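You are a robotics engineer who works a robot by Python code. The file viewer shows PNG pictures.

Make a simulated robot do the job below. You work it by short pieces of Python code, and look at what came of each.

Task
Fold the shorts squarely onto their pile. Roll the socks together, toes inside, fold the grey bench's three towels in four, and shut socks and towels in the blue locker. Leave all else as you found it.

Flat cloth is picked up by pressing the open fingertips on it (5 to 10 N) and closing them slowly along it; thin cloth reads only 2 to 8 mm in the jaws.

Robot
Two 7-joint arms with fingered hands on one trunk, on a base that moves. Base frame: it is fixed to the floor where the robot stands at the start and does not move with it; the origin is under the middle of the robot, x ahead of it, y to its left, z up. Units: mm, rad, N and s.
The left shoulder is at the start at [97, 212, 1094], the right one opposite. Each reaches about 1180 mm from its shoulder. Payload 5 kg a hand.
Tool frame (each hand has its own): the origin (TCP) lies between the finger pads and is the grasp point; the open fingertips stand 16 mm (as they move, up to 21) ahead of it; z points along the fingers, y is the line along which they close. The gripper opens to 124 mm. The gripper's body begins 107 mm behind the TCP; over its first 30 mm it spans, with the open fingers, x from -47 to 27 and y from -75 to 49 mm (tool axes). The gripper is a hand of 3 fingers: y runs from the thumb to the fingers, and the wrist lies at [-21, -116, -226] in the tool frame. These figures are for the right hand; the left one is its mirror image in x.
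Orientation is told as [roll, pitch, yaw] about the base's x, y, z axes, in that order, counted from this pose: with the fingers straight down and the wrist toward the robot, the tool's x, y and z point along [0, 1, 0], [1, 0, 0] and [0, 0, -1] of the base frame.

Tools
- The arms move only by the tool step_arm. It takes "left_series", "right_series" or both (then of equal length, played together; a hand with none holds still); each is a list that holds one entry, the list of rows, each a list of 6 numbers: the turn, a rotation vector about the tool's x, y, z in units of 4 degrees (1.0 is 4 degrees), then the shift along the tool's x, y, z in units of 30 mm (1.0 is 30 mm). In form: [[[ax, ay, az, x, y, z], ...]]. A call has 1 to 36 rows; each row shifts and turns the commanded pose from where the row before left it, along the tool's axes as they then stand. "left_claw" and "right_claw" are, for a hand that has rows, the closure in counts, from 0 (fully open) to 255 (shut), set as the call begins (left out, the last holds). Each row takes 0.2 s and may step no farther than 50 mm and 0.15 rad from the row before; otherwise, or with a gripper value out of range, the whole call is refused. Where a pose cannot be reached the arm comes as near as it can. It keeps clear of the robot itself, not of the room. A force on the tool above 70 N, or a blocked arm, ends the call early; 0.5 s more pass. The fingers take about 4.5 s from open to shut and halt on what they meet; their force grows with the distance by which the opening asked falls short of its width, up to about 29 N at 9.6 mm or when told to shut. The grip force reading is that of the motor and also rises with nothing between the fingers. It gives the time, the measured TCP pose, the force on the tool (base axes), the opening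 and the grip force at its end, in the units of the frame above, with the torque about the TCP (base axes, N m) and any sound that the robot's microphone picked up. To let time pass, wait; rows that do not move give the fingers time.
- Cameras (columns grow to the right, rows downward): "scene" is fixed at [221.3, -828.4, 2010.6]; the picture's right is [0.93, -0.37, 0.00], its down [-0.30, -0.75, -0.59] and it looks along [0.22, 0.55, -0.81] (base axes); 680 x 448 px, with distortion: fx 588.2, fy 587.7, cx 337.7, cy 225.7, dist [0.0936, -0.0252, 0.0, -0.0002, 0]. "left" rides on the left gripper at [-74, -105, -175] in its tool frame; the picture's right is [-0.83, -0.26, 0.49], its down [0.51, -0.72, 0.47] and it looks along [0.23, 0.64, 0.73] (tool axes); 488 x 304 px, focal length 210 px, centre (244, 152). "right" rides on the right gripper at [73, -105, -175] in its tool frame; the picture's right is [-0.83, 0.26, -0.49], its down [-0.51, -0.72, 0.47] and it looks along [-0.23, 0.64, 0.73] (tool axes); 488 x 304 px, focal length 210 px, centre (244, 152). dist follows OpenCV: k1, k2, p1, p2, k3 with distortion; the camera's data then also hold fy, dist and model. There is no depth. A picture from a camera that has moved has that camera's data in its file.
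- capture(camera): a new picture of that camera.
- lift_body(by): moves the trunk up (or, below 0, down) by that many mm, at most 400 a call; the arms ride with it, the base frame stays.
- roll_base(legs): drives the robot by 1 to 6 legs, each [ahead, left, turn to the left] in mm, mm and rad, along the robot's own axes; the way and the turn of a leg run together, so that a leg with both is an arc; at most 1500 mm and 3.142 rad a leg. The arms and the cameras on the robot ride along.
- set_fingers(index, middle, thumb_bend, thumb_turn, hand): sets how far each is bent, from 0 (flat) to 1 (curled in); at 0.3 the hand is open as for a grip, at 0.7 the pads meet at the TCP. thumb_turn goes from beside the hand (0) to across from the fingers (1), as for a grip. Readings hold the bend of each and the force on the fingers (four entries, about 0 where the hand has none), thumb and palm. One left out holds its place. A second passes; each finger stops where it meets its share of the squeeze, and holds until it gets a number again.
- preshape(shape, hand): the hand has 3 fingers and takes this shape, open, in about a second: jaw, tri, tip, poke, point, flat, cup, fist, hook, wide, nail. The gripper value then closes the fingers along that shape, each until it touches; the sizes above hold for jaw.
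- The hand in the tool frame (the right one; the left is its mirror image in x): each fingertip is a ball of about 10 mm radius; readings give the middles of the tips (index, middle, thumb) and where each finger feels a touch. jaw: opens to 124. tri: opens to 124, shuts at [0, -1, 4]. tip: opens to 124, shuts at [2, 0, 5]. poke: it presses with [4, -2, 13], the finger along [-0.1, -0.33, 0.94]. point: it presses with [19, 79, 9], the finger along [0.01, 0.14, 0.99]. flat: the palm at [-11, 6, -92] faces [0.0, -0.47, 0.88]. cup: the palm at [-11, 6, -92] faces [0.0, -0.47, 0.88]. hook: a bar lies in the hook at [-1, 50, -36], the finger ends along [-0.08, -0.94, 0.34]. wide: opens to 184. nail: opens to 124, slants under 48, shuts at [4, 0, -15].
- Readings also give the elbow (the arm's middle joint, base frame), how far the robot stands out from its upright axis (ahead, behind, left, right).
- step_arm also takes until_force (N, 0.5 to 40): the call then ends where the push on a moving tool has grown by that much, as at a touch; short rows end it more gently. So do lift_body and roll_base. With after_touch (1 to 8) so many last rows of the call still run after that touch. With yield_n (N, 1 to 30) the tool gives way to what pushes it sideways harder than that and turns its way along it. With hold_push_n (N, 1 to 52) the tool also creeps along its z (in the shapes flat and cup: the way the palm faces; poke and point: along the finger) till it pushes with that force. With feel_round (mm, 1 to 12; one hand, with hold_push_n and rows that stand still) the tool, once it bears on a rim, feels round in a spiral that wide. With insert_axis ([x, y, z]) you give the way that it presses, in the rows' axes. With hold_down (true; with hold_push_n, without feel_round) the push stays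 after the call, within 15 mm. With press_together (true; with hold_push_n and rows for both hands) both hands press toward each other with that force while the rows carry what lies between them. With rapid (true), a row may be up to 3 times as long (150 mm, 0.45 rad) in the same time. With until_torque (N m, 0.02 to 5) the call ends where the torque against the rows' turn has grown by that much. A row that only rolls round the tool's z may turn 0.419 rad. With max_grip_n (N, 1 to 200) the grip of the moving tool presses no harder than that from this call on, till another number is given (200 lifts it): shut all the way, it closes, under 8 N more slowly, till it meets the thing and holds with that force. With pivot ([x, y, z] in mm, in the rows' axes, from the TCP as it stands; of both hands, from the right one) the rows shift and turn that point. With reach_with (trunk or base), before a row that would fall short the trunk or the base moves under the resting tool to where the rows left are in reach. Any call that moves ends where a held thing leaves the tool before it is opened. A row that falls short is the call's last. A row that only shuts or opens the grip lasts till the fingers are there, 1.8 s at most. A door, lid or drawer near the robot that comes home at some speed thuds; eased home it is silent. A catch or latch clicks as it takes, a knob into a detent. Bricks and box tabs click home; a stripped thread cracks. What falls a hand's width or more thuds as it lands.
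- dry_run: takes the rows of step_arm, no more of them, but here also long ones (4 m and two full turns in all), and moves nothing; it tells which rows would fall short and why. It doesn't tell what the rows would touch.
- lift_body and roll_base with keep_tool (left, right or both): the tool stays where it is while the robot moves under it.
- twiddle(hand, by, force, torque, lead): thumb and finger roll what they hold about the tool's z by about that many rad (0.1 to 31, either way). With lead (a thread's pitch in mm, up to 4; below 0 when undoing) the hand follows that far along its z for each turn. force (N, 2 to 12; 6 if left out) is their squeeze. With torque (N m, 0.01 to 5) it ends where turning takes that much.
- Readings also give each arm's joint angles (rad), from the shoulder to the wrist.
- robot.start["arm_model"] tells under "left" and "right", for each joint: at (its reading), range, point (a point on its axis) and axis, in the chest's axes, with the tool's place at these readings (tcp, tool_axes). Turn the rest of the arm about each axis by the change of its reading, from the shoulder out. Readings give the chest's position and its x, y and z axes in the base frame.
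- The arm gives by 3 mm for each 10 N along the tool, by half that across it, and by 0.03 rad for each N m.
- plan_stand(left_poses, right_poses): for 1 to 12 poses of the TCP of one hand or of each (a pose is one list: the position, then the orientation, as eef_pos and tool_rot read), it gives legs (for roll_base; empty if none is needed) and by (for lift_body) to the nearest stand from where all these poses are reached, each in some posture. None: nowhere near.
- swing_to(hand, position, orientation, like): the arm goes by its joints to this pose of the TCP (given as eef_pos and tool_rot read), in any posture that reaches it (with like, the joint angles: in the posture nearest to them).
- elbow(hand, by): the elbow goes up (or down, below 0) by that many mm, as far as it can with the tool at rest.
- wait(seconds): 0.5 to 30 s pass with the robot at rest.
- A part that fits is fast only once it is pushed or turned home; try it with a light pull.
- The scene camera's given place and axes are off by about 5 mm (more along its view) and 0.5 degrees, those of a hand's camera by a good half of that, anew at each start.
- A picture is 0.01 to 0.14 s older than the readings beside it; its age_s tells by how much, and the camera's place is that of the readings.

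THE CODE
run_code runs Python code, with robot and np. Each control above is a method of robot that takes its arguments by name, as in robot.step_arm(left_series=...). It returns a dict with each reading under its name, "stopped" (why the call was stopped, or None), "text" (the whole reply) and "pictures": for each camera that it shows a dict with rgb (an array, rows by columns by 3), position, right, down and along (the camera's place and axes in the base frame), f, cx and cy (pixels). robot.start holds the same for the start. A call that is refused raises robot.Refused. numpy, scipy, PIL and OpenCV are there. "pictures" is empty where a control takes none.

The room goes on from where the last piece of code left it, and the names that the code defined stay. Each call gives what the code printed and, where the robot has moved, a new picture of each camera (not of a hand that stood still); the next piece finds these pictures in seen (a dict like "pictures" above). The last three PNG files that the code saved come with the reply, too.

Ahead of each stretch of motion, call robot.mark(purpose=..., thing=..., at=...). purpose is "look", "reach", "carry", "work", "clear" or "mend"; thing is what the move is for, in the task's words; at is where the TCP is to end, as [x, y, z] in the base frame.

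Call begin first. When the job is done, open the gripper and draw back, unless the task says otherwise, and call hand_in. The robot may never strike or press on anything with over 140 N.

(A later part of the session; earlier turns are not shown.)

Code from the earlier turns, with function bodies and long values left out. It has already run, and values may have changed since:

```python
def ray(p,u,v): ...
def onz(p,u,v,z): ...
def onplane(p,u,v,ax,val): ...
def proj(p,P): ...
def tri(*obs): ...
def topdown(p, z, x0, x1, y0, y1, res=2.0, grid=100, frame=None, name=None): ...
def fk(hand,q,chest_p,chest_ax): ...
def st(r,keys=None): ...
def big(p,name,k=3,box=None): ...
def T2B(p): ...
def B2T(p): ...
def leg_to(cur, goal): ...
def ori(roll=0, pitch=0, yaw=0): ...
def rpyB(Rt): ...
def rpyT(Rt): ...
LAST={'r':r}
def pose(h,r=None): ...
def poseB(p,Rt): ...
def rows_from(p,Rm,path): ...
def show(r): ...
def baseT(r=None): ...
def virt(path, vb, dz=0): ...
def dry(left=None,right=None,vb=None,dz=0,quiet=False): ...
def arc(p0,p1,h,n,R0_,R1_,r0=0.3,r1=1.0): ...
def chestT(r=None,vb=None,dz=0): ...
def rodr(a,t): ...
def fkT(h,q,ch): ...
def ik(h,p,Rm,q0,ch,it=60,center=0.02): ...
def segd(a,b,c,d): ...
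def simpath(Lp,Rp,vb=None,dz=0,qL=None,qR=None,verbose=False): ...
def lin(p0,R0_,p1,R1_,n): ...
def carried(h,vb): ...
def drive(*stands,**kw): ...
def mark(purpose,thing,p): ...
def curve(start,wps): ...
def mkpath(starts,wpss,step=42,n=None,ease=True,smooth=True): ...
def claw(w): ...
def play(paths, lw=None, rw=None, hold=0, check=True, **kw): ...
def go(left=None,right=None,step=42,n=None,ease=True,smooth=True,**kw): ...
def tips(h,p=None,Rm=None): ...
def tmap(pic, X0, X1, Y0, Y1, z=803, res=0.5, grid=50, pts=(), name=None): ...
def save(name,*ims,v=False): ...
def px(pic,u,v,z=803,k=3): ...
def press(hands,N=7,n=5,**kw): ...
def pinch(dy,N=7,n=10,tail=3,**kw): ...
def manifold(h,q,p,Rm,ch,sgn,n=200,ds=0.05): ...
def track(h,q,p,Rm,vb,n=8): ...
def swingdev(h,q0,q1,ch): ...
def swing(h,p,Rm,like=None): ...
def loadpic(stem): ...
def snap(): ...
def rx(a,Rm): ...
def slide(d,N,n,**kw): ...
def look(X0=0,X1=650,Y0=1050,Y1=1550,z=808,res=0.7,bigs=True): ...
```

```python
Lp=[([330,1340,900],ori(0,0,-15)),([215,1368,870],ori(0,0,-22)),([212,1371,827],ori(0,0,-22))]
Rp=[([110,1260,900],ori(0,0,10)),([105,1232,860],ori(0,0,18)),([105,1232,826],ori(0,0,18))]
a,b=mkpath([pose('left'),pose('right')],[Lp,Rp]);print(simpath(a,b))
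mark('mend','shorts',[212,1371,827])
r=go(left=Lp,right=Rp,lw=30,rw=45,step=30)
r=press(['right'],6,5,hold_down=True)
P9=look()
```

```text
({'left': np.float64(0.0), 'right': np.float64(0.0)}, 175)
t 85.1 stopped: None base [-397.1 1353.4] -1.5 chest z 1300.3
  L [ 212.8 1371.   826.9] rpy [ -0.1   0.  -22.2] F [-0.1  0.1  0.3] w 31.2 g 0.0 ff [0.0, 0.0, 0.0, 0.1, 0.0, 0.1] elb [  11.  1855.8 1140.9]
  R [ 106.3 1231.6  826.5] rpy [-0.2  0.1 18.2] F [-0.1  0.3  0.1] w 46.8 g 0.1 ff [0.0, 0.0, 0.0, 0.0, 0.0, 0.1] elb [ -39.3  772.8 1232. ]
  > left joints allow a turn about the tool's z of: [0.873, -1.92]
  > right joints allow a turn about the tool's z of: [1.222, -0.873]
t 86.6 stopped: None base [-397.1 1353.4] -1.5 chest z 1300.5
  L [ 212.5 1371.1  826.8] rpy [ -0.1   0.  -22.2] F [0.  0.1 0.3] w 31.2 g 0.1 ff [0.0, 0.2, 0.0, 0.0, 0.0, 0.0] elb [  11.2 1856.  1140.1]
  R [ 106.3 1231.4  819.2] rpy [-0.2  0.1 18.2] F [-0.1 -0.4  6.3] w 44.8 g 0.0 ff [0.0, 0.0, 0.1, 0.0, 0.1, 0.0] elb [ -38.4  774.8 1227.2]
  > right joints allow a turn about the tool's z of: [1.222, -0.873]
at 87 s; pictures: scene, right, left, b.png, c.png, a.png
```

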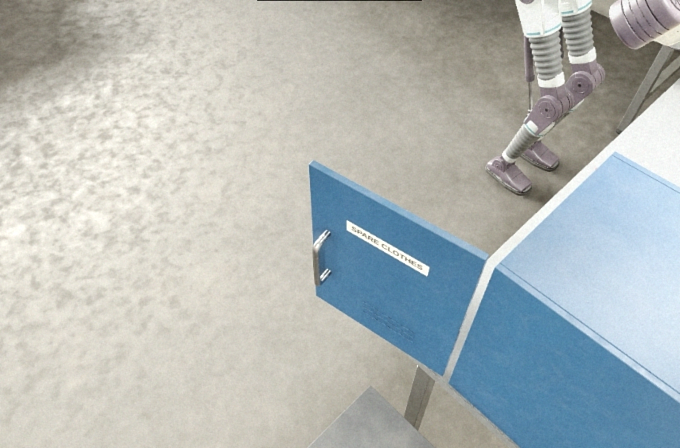

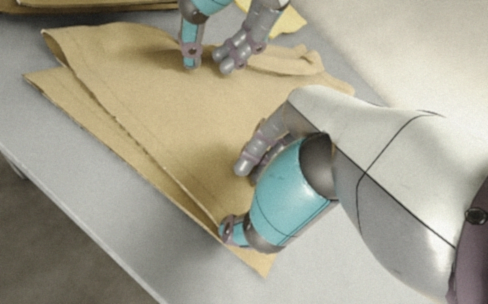

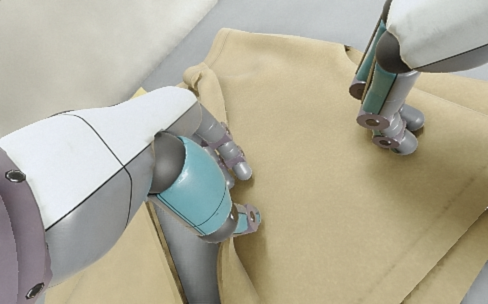

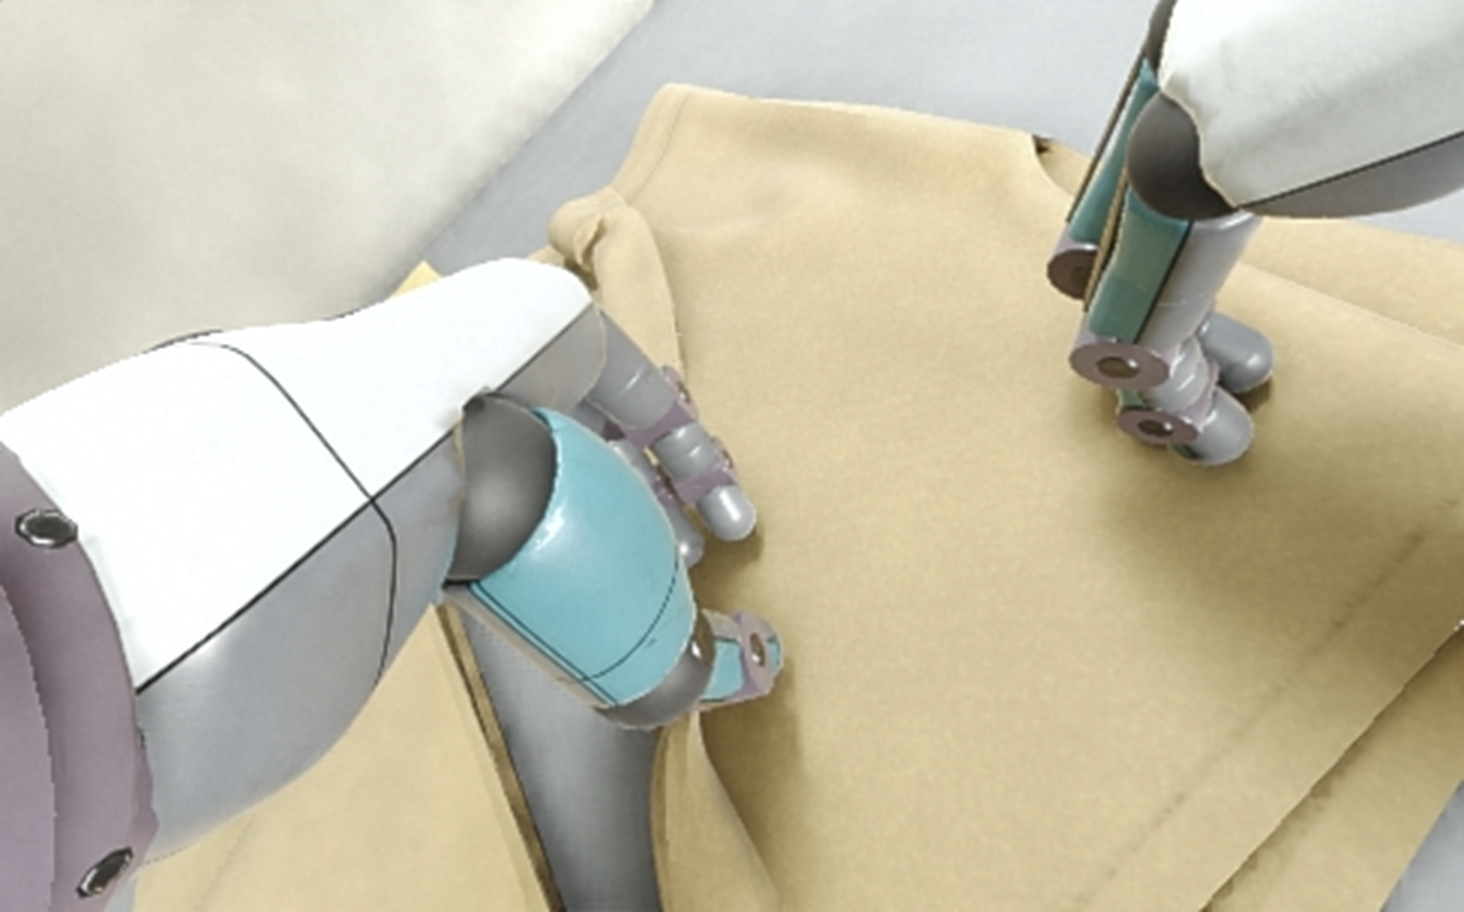

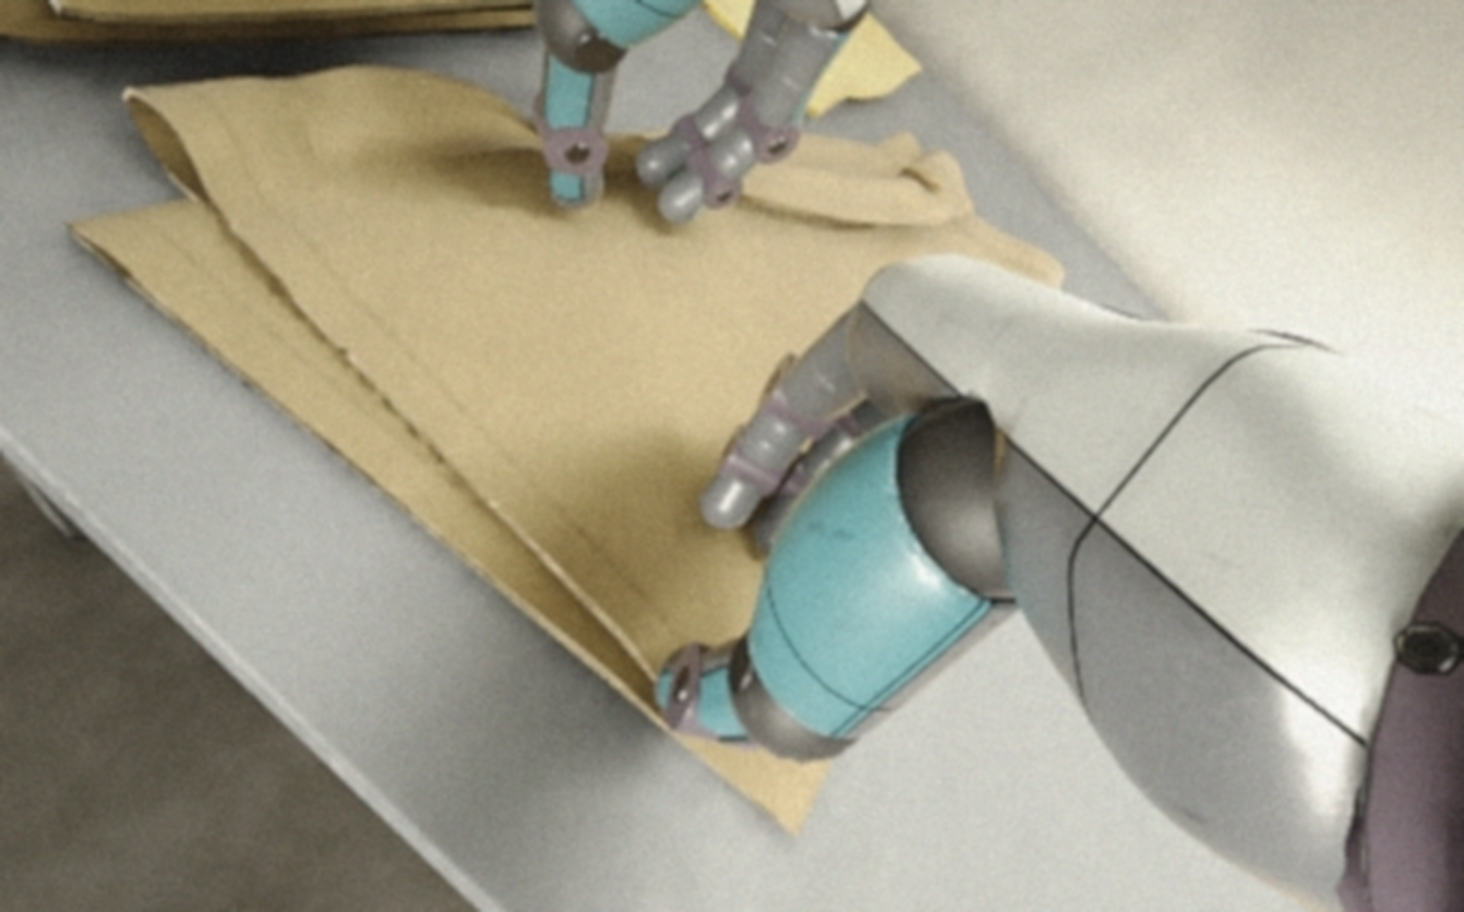

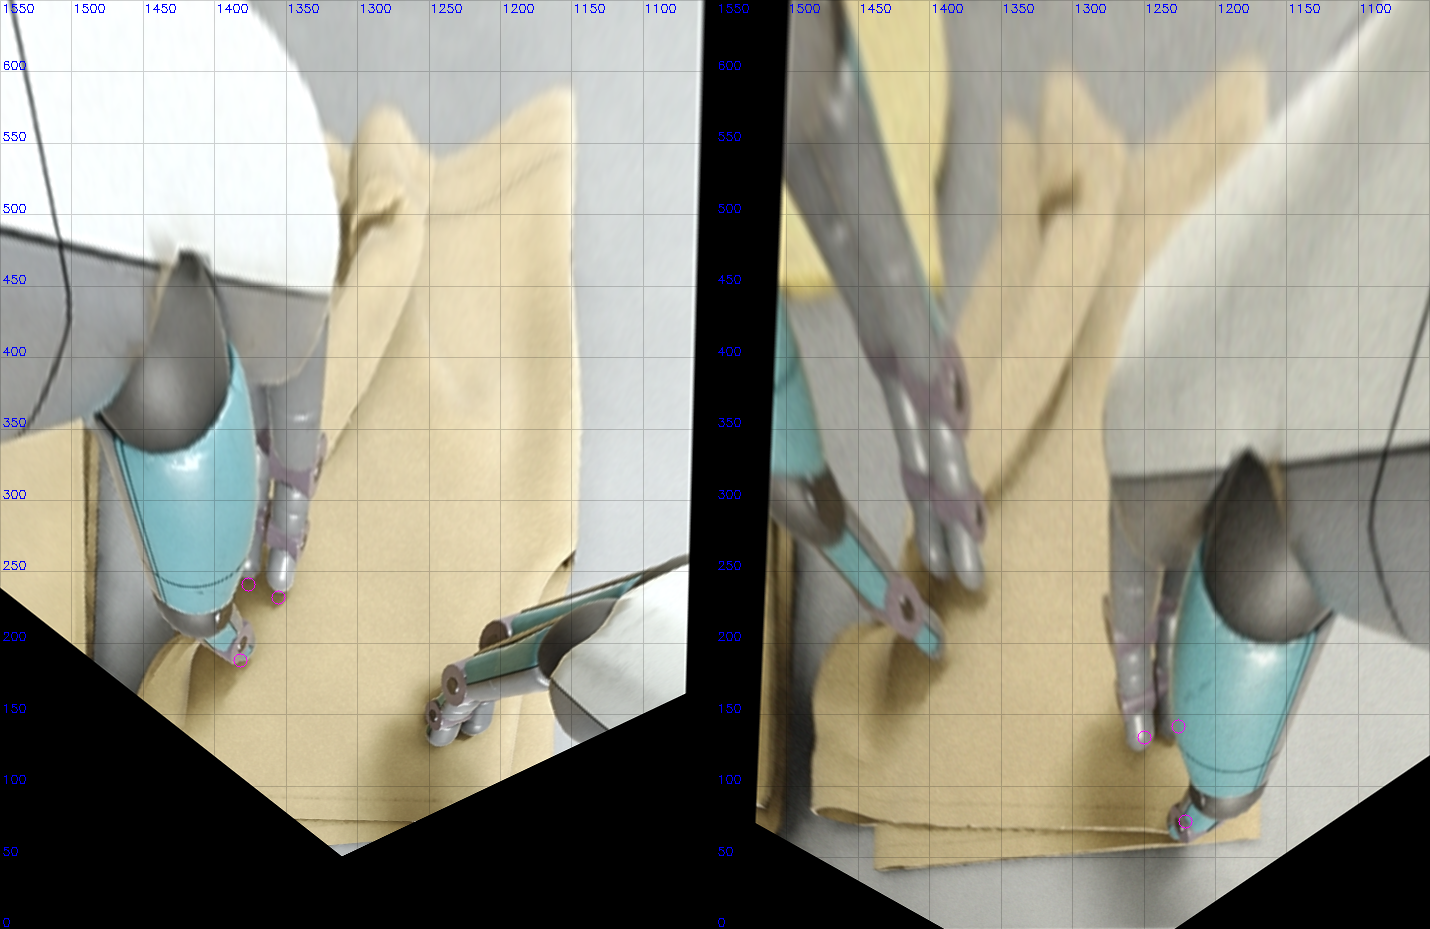

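```python
mark('mend','shorts',[400,1338,825])
r=go(left=[([265,1385,824.5],ori(0,0,-22)),([330,1368,824.5],ori(0,0,-22)),([385,1348,825],ori(0,0,-22))],step=18)
P9=look()
```

```text
t 89.5 stopped: None base [-397.1 1353.5] -1.5 chest z 1300.4
  L [ 385.2 1348.5  825.6] rpy [  0.3   0.  -21.8] F [-1.1  0.   1.1] w 30.4 g 0.1 ff [0.1, 0.0, 0.0, 0.0, 0.0, 0.0] elb [  68.8 1781.4 1156.1]
  R [ 106.7 1231.7  819.4] rpy [-0.2 -0.1 18.2] F [0.4 0.4 6.1] w 44.0 g 0.0 ff [0.1, 0.0, 0.1, 0.0, 0.1, 0.0] elb [ -38.4  774.9 1226. ]
  > left joints allow a turn about the tool's z of: [3.316, -2.443]
at 90 s; pictures: scene, left, b.png, c.png, a.png
```

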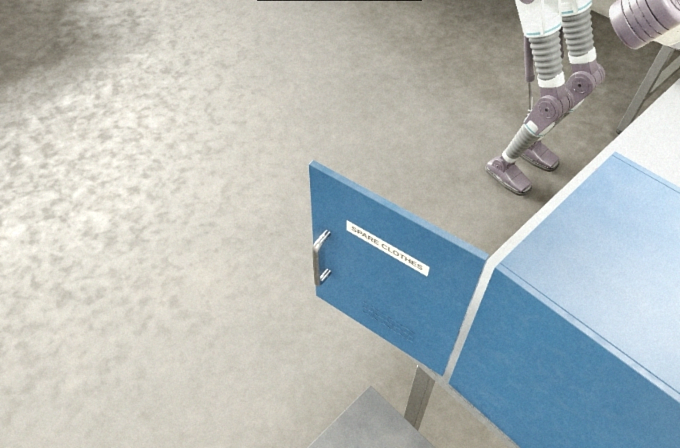

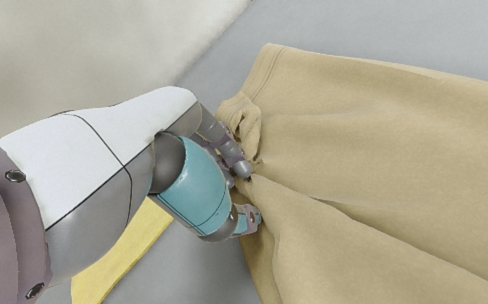

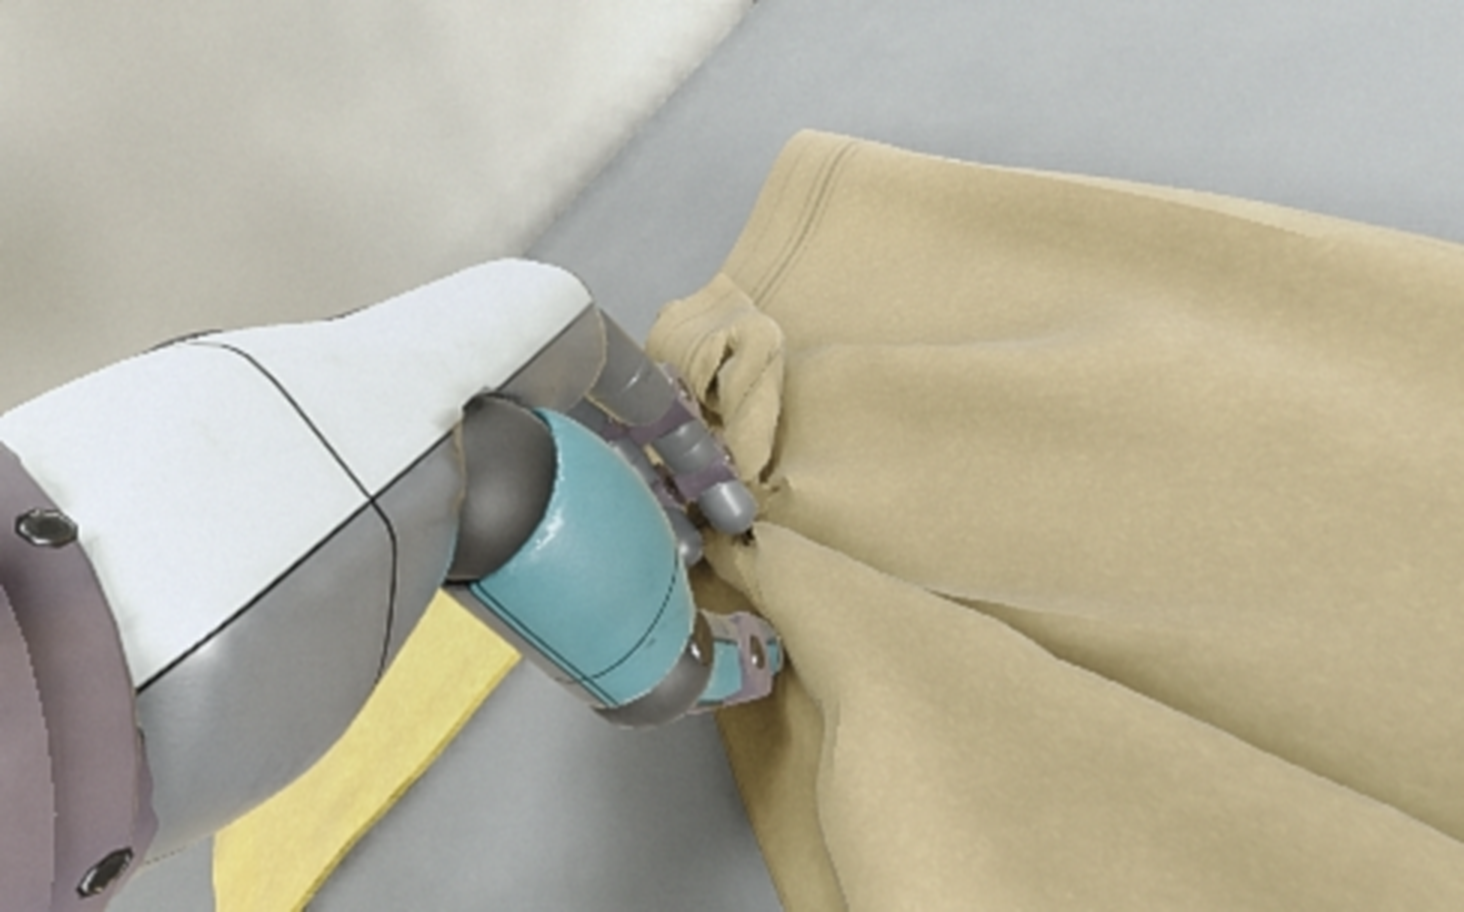

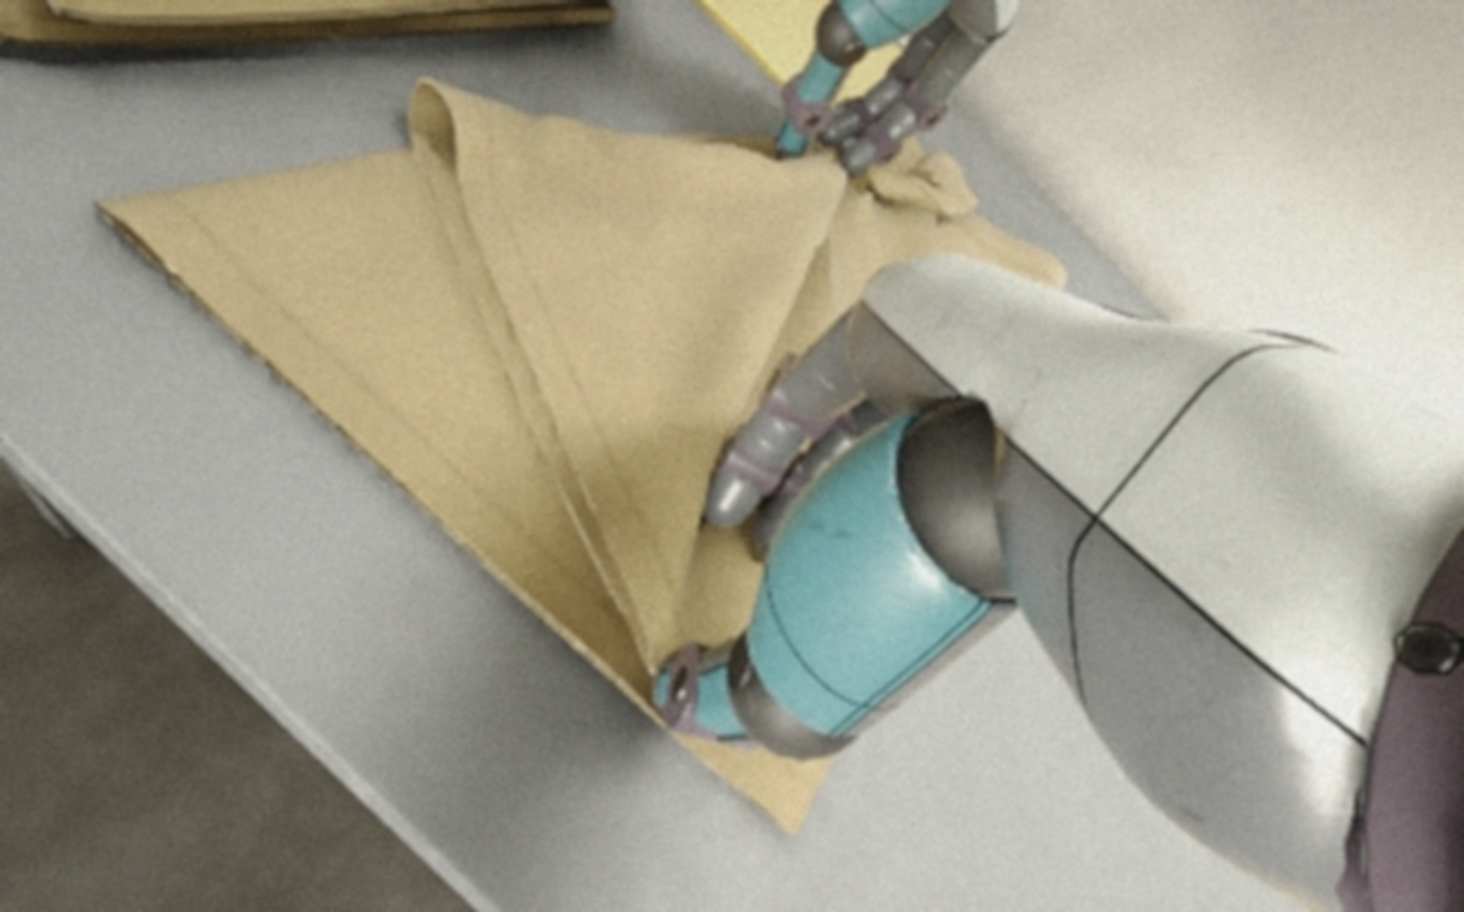

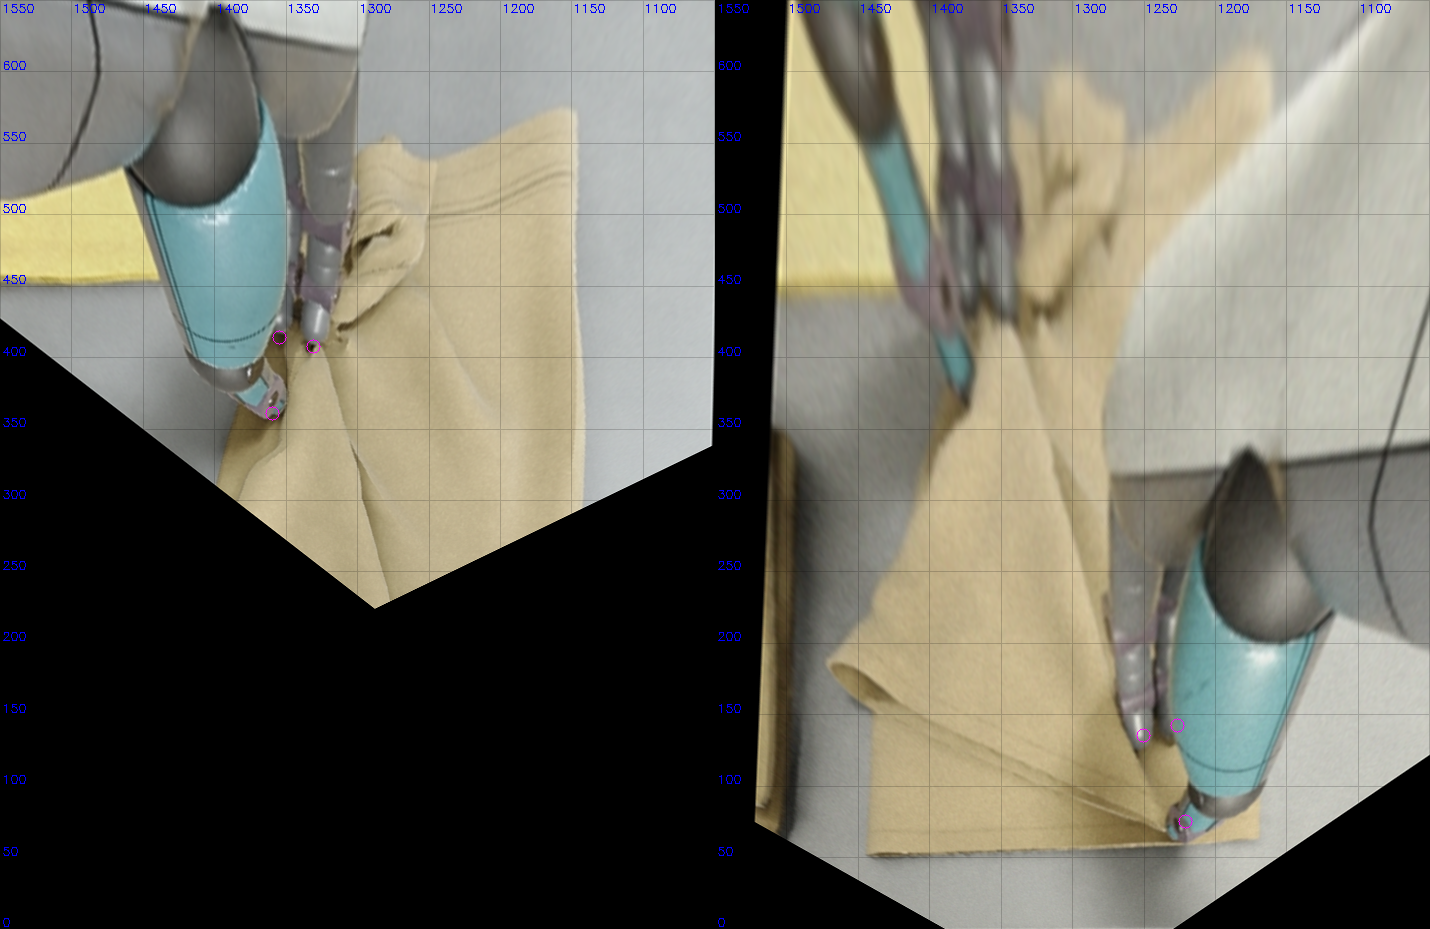

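```python
mark('mend','shorts',[500,1255,880])
r=go(left=[([375,1352,865],ori(0,0,-22)),([440,1310,900],ori(0,0,-50)),([500,1262,890],ori(0,0,-78))],right=[([106,1235,865],ori(0,0,18)),([100,1300,930],ori(0,0,10)),([110,1370,930],ori(0,0,5))],lw=6,rw=50,step=35)
P9=look()
```

```text
t 92.5 stopped: None base [-397.2 1353.4] -1.5 chest z 1300.5
  L [ 499.5 1261.5  890.4] rpy [ -0.2  -0.1 -78.1] F [-0.1  0.2  0.2] w 5.6 g 0.2 ff [0.0, 0.1, 0.1, 0.0, 0.1, 0.0] elb [ 126.7 1615.1 1174.9]
  R [ 109.7 1370.1  926.8] rpy [0.  0.2 4.8] F [-0.4 -0.  -0.3] w 50.8 g 0.1 ff [0.0, 0.0, 0.1, 0.0, 0.1, 0.1] elb [  78.4  915.7 1253.1]
  > left joints allow a turn about the tool's z of: [0.349, -2.793]
  > right joints allow a turn about the tool's z of: [1.222, -1.222]
at 92 s; pictures: scene, right, left, b.png, c.png, a.png
```

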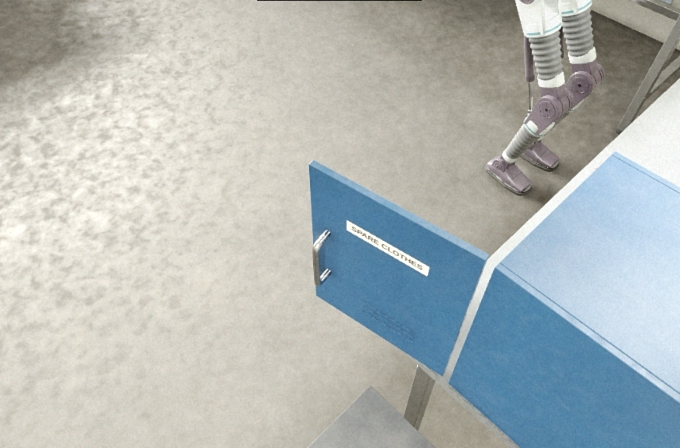

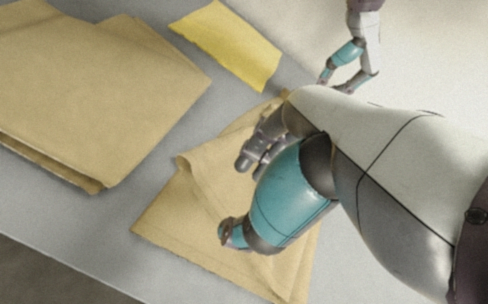

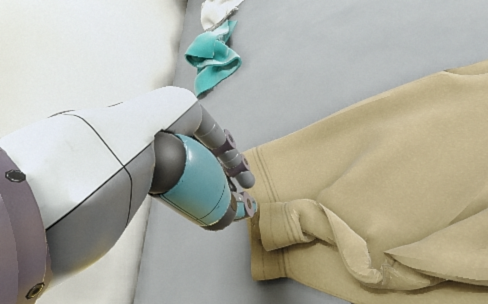

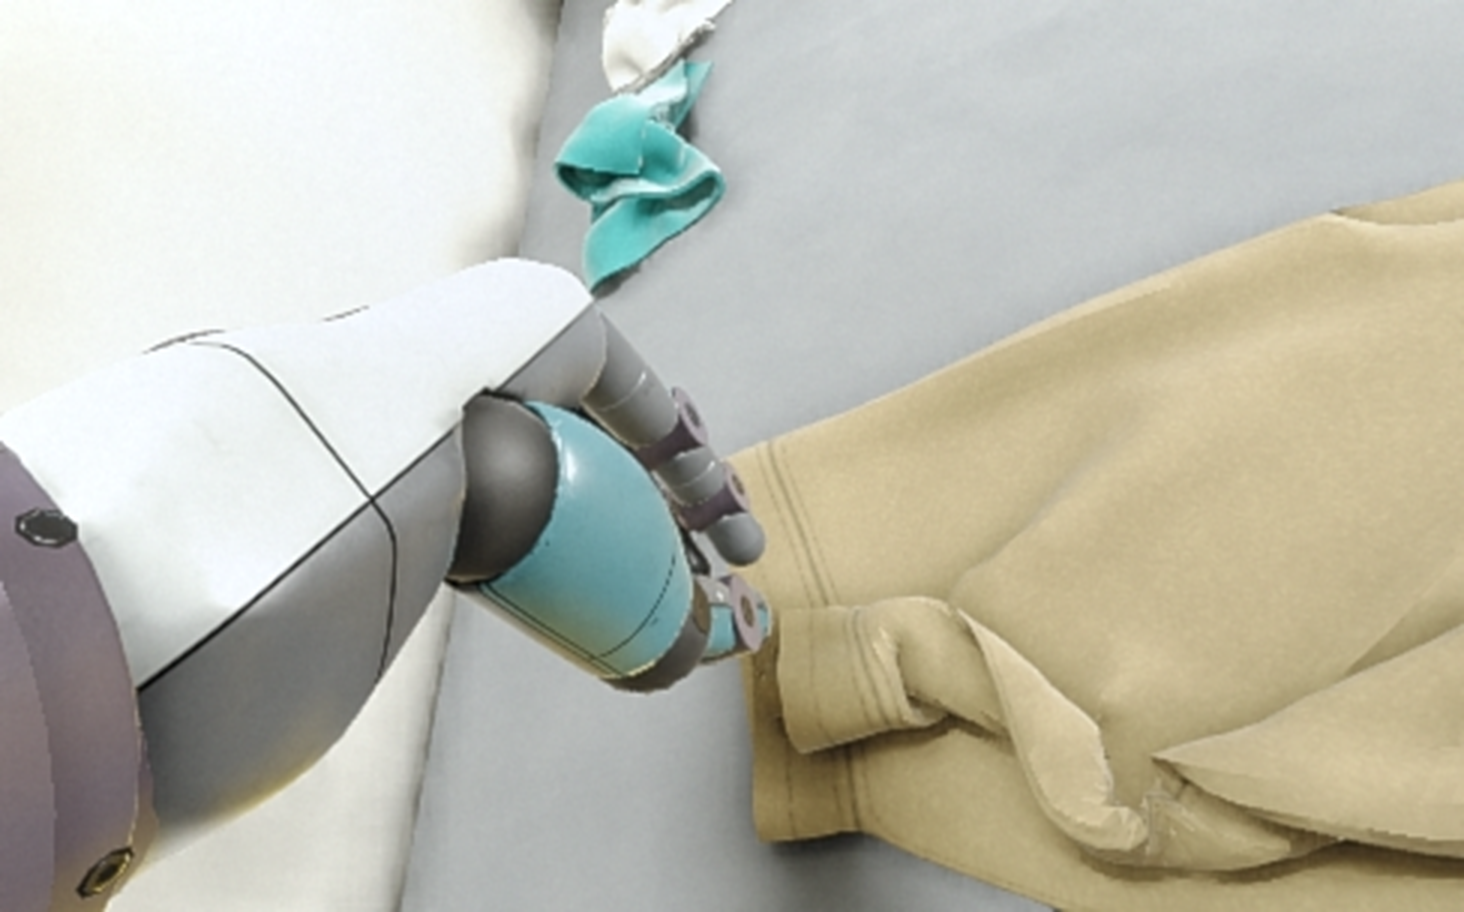

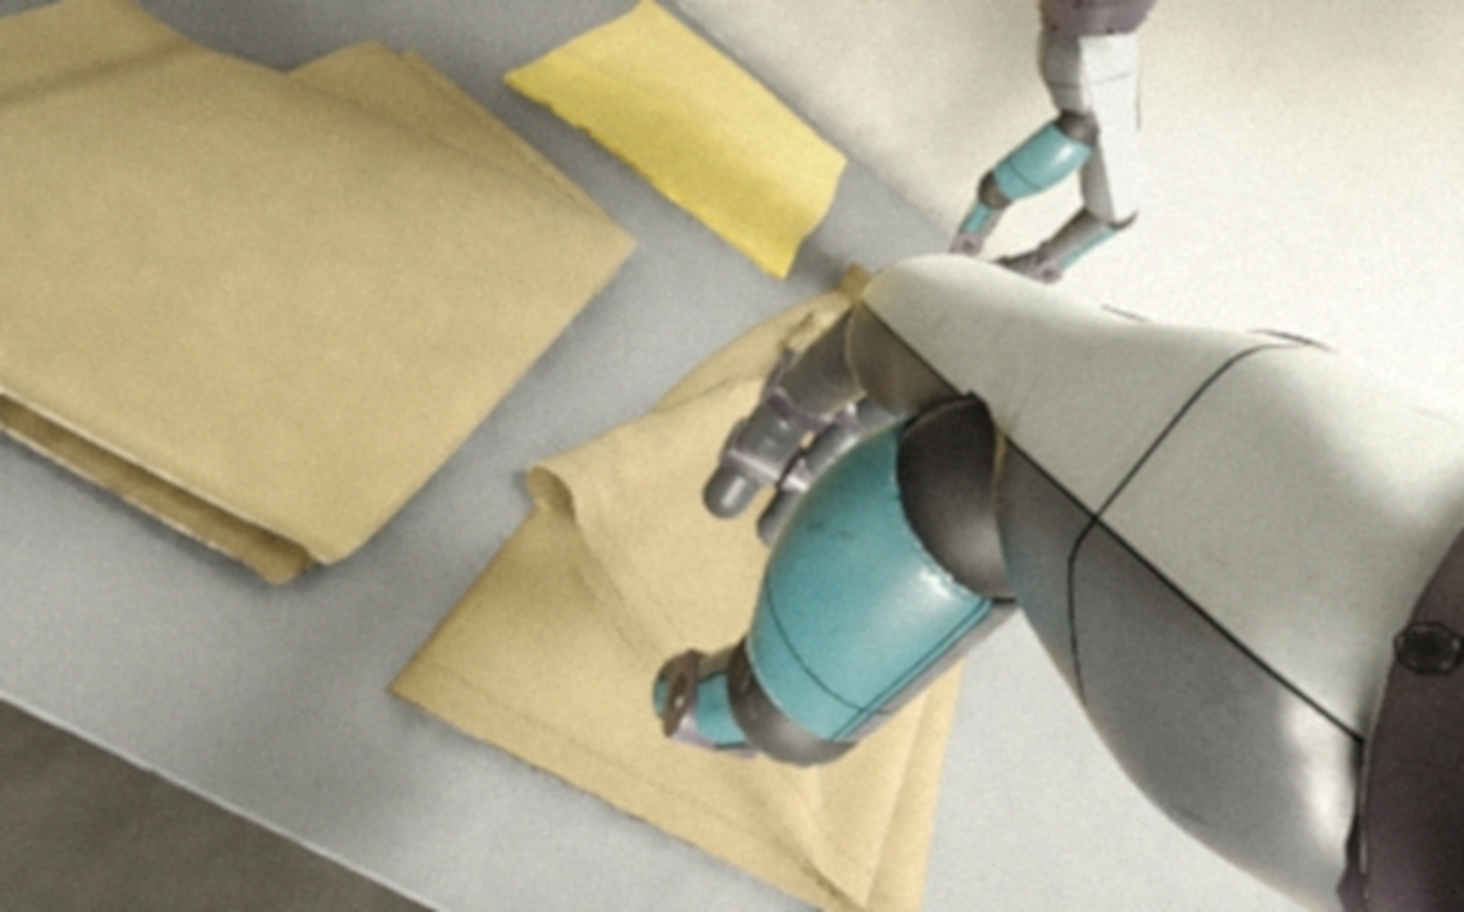

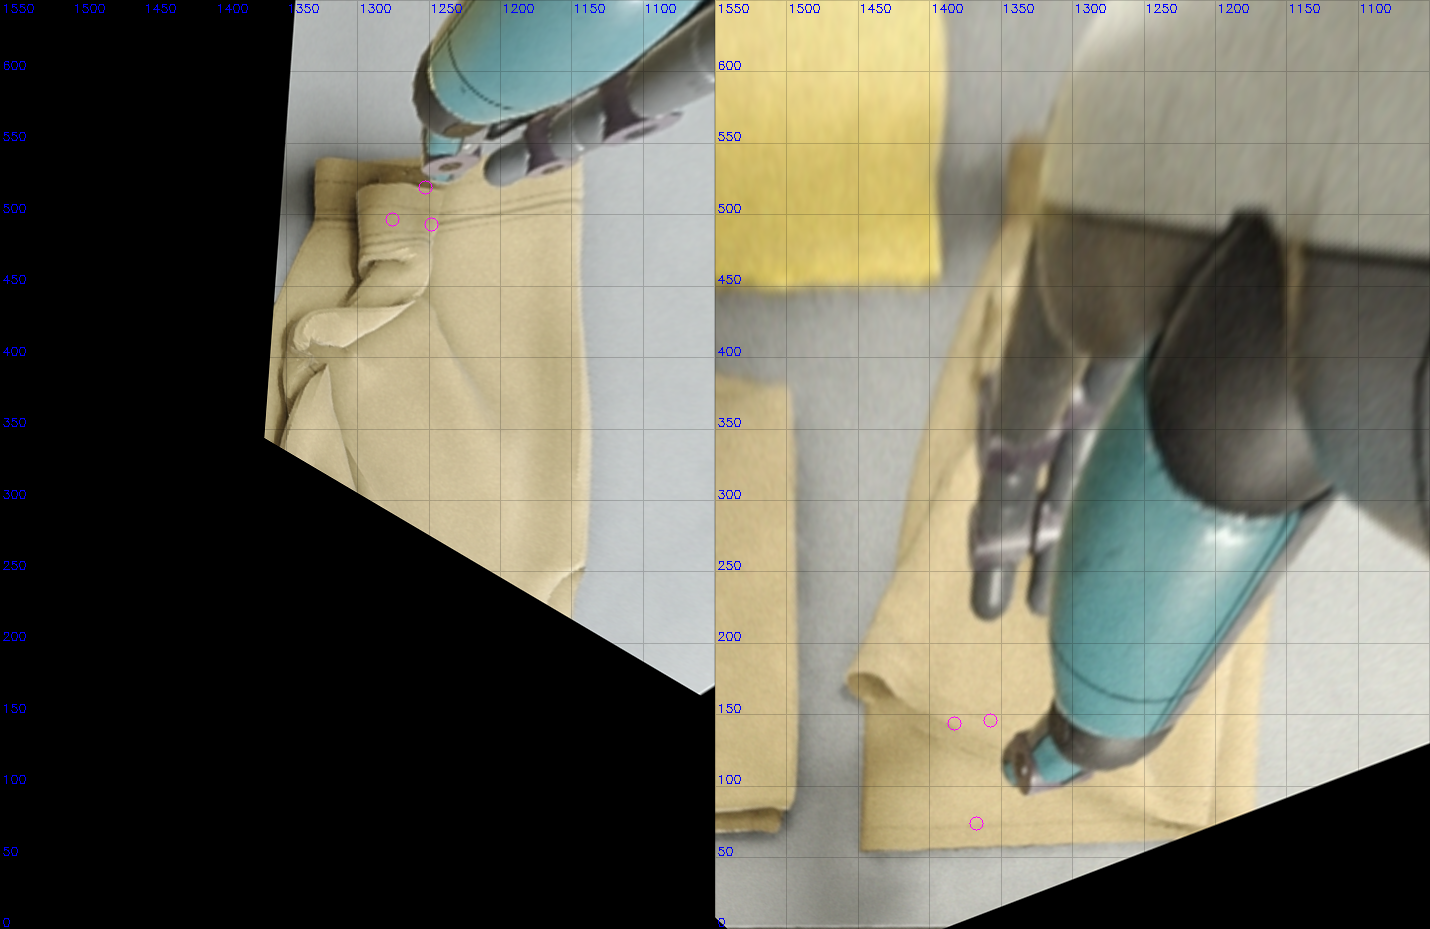

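```python
mark('mend','shorts',[502,1270,822])
r=go(left=[([502,1240,860],ori(0,0,-88)),([502,1239,829],ori(0,0,-88))],step=25)
r=press(['left'],5,6)
def spread(h,w,N=4,keep='fingers'):
    w0=LAST['r'][h+'_width'];d=w-w0;n=max(2,int(round(abs(d)/5.5)));s_=-1 if keep=='fingers' else 1
    return show(robot.step_arm(**{h+'_series':[[[0,0,0,0,s_*d/2/n/30,0]]*n+[[0.]*6]],h+'_claw':claw(w)},hold_push_n=N))
print(tips('left'))
r=spread('left',62,4);print(tips('left'))
P9=look(300,650,1100,1450,res=0.5)
```

```text
t 93.7 stopped: None base [-397.1 1353.5] -1.5 chest z 1300.5
  L [ 502.9 1239.4  829.3] rpy [  0.3   0.  -87.9] F [-0.1  0.1  0.5] w 5.6 g 0.0 ff [0.1, 0.0, 0.0, 0.0, 0.0, 0.1] elb [ 122.4 1528.5 1149. ]
  R [ 109.8 1370.3  926.9] rpy [0.  0.2 4.9] F [-0.2  0.1 -0.3] w 50.8 g 0.0 ff [0.0, 0.1, 0.0, 0.0, 0.0, 0.0] elb [  78.4  915.7 1253.1]
  > left joints allow a turn about the tool's z of: [0.0, -2.618]
t 95.1 stopped: None base [-397.1 1353.4] -1.5 chest z 1300.5
  L [ 502.4 1239.5  823.4] rpy [  0.3   0.1 -87.8] F [0.4 0.5 3.7] w 5.6 g 0.2 ff [0.0, 0.1, 0.0, 0.1, 0.0, 0.1] elb [ 120.5 1524.6 1146.9]
  R [ 109.4 1370.2  926.7] rpy [0.  0.2 4.9] F [-0.3  0.  -0.3] w 50.8 g 0.2 ff [0.0, 0.0, 0.0, 0.0, 0.0, 0.0] elb [  78.4  915.7 1253.1]
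  > left joints allow a turn about the tool's z of: [0.0, -2.618]
[[ 493.8 1227.3  817.3]
 [ 519.6 1226.8  818.1]
 [ 501.6 1253.4  821. ]]
t 97.7 stopped: None base [-397.1 1353.4] -1.5 chest z 1300.5
  L [ 501.1 1266.1  820.7] rpy [  0.3  -0.1 -87.8] F [-0.1 -1.6  4.5] w 25.8 g 0.7 ff [0.0, 0.0, 0.0, 0.0, 0.1, 0.0] elb [ 119.8 1554.4 1141. ]
  R [ 109.3 1370.1  926.8] rpy [0.  0.2 4.9] F [-0.3  0.3  0.1] w 50.8 g 0.0 ff [0.0, 0.1, 0.0, 0.0, 0.1, 0.0] elb [  78.4  915.7 1253.1]
  > left joints allow a turn about the tool's z of: [0.0, -2.793]
[[ 493.5 1245.4  817. ]
 [ 518.  1246.6  816.3]
 [ 499.8 1289.1  817.7]]
at 98 s; pictures: scene, left, b.png, c.png, a.png
```

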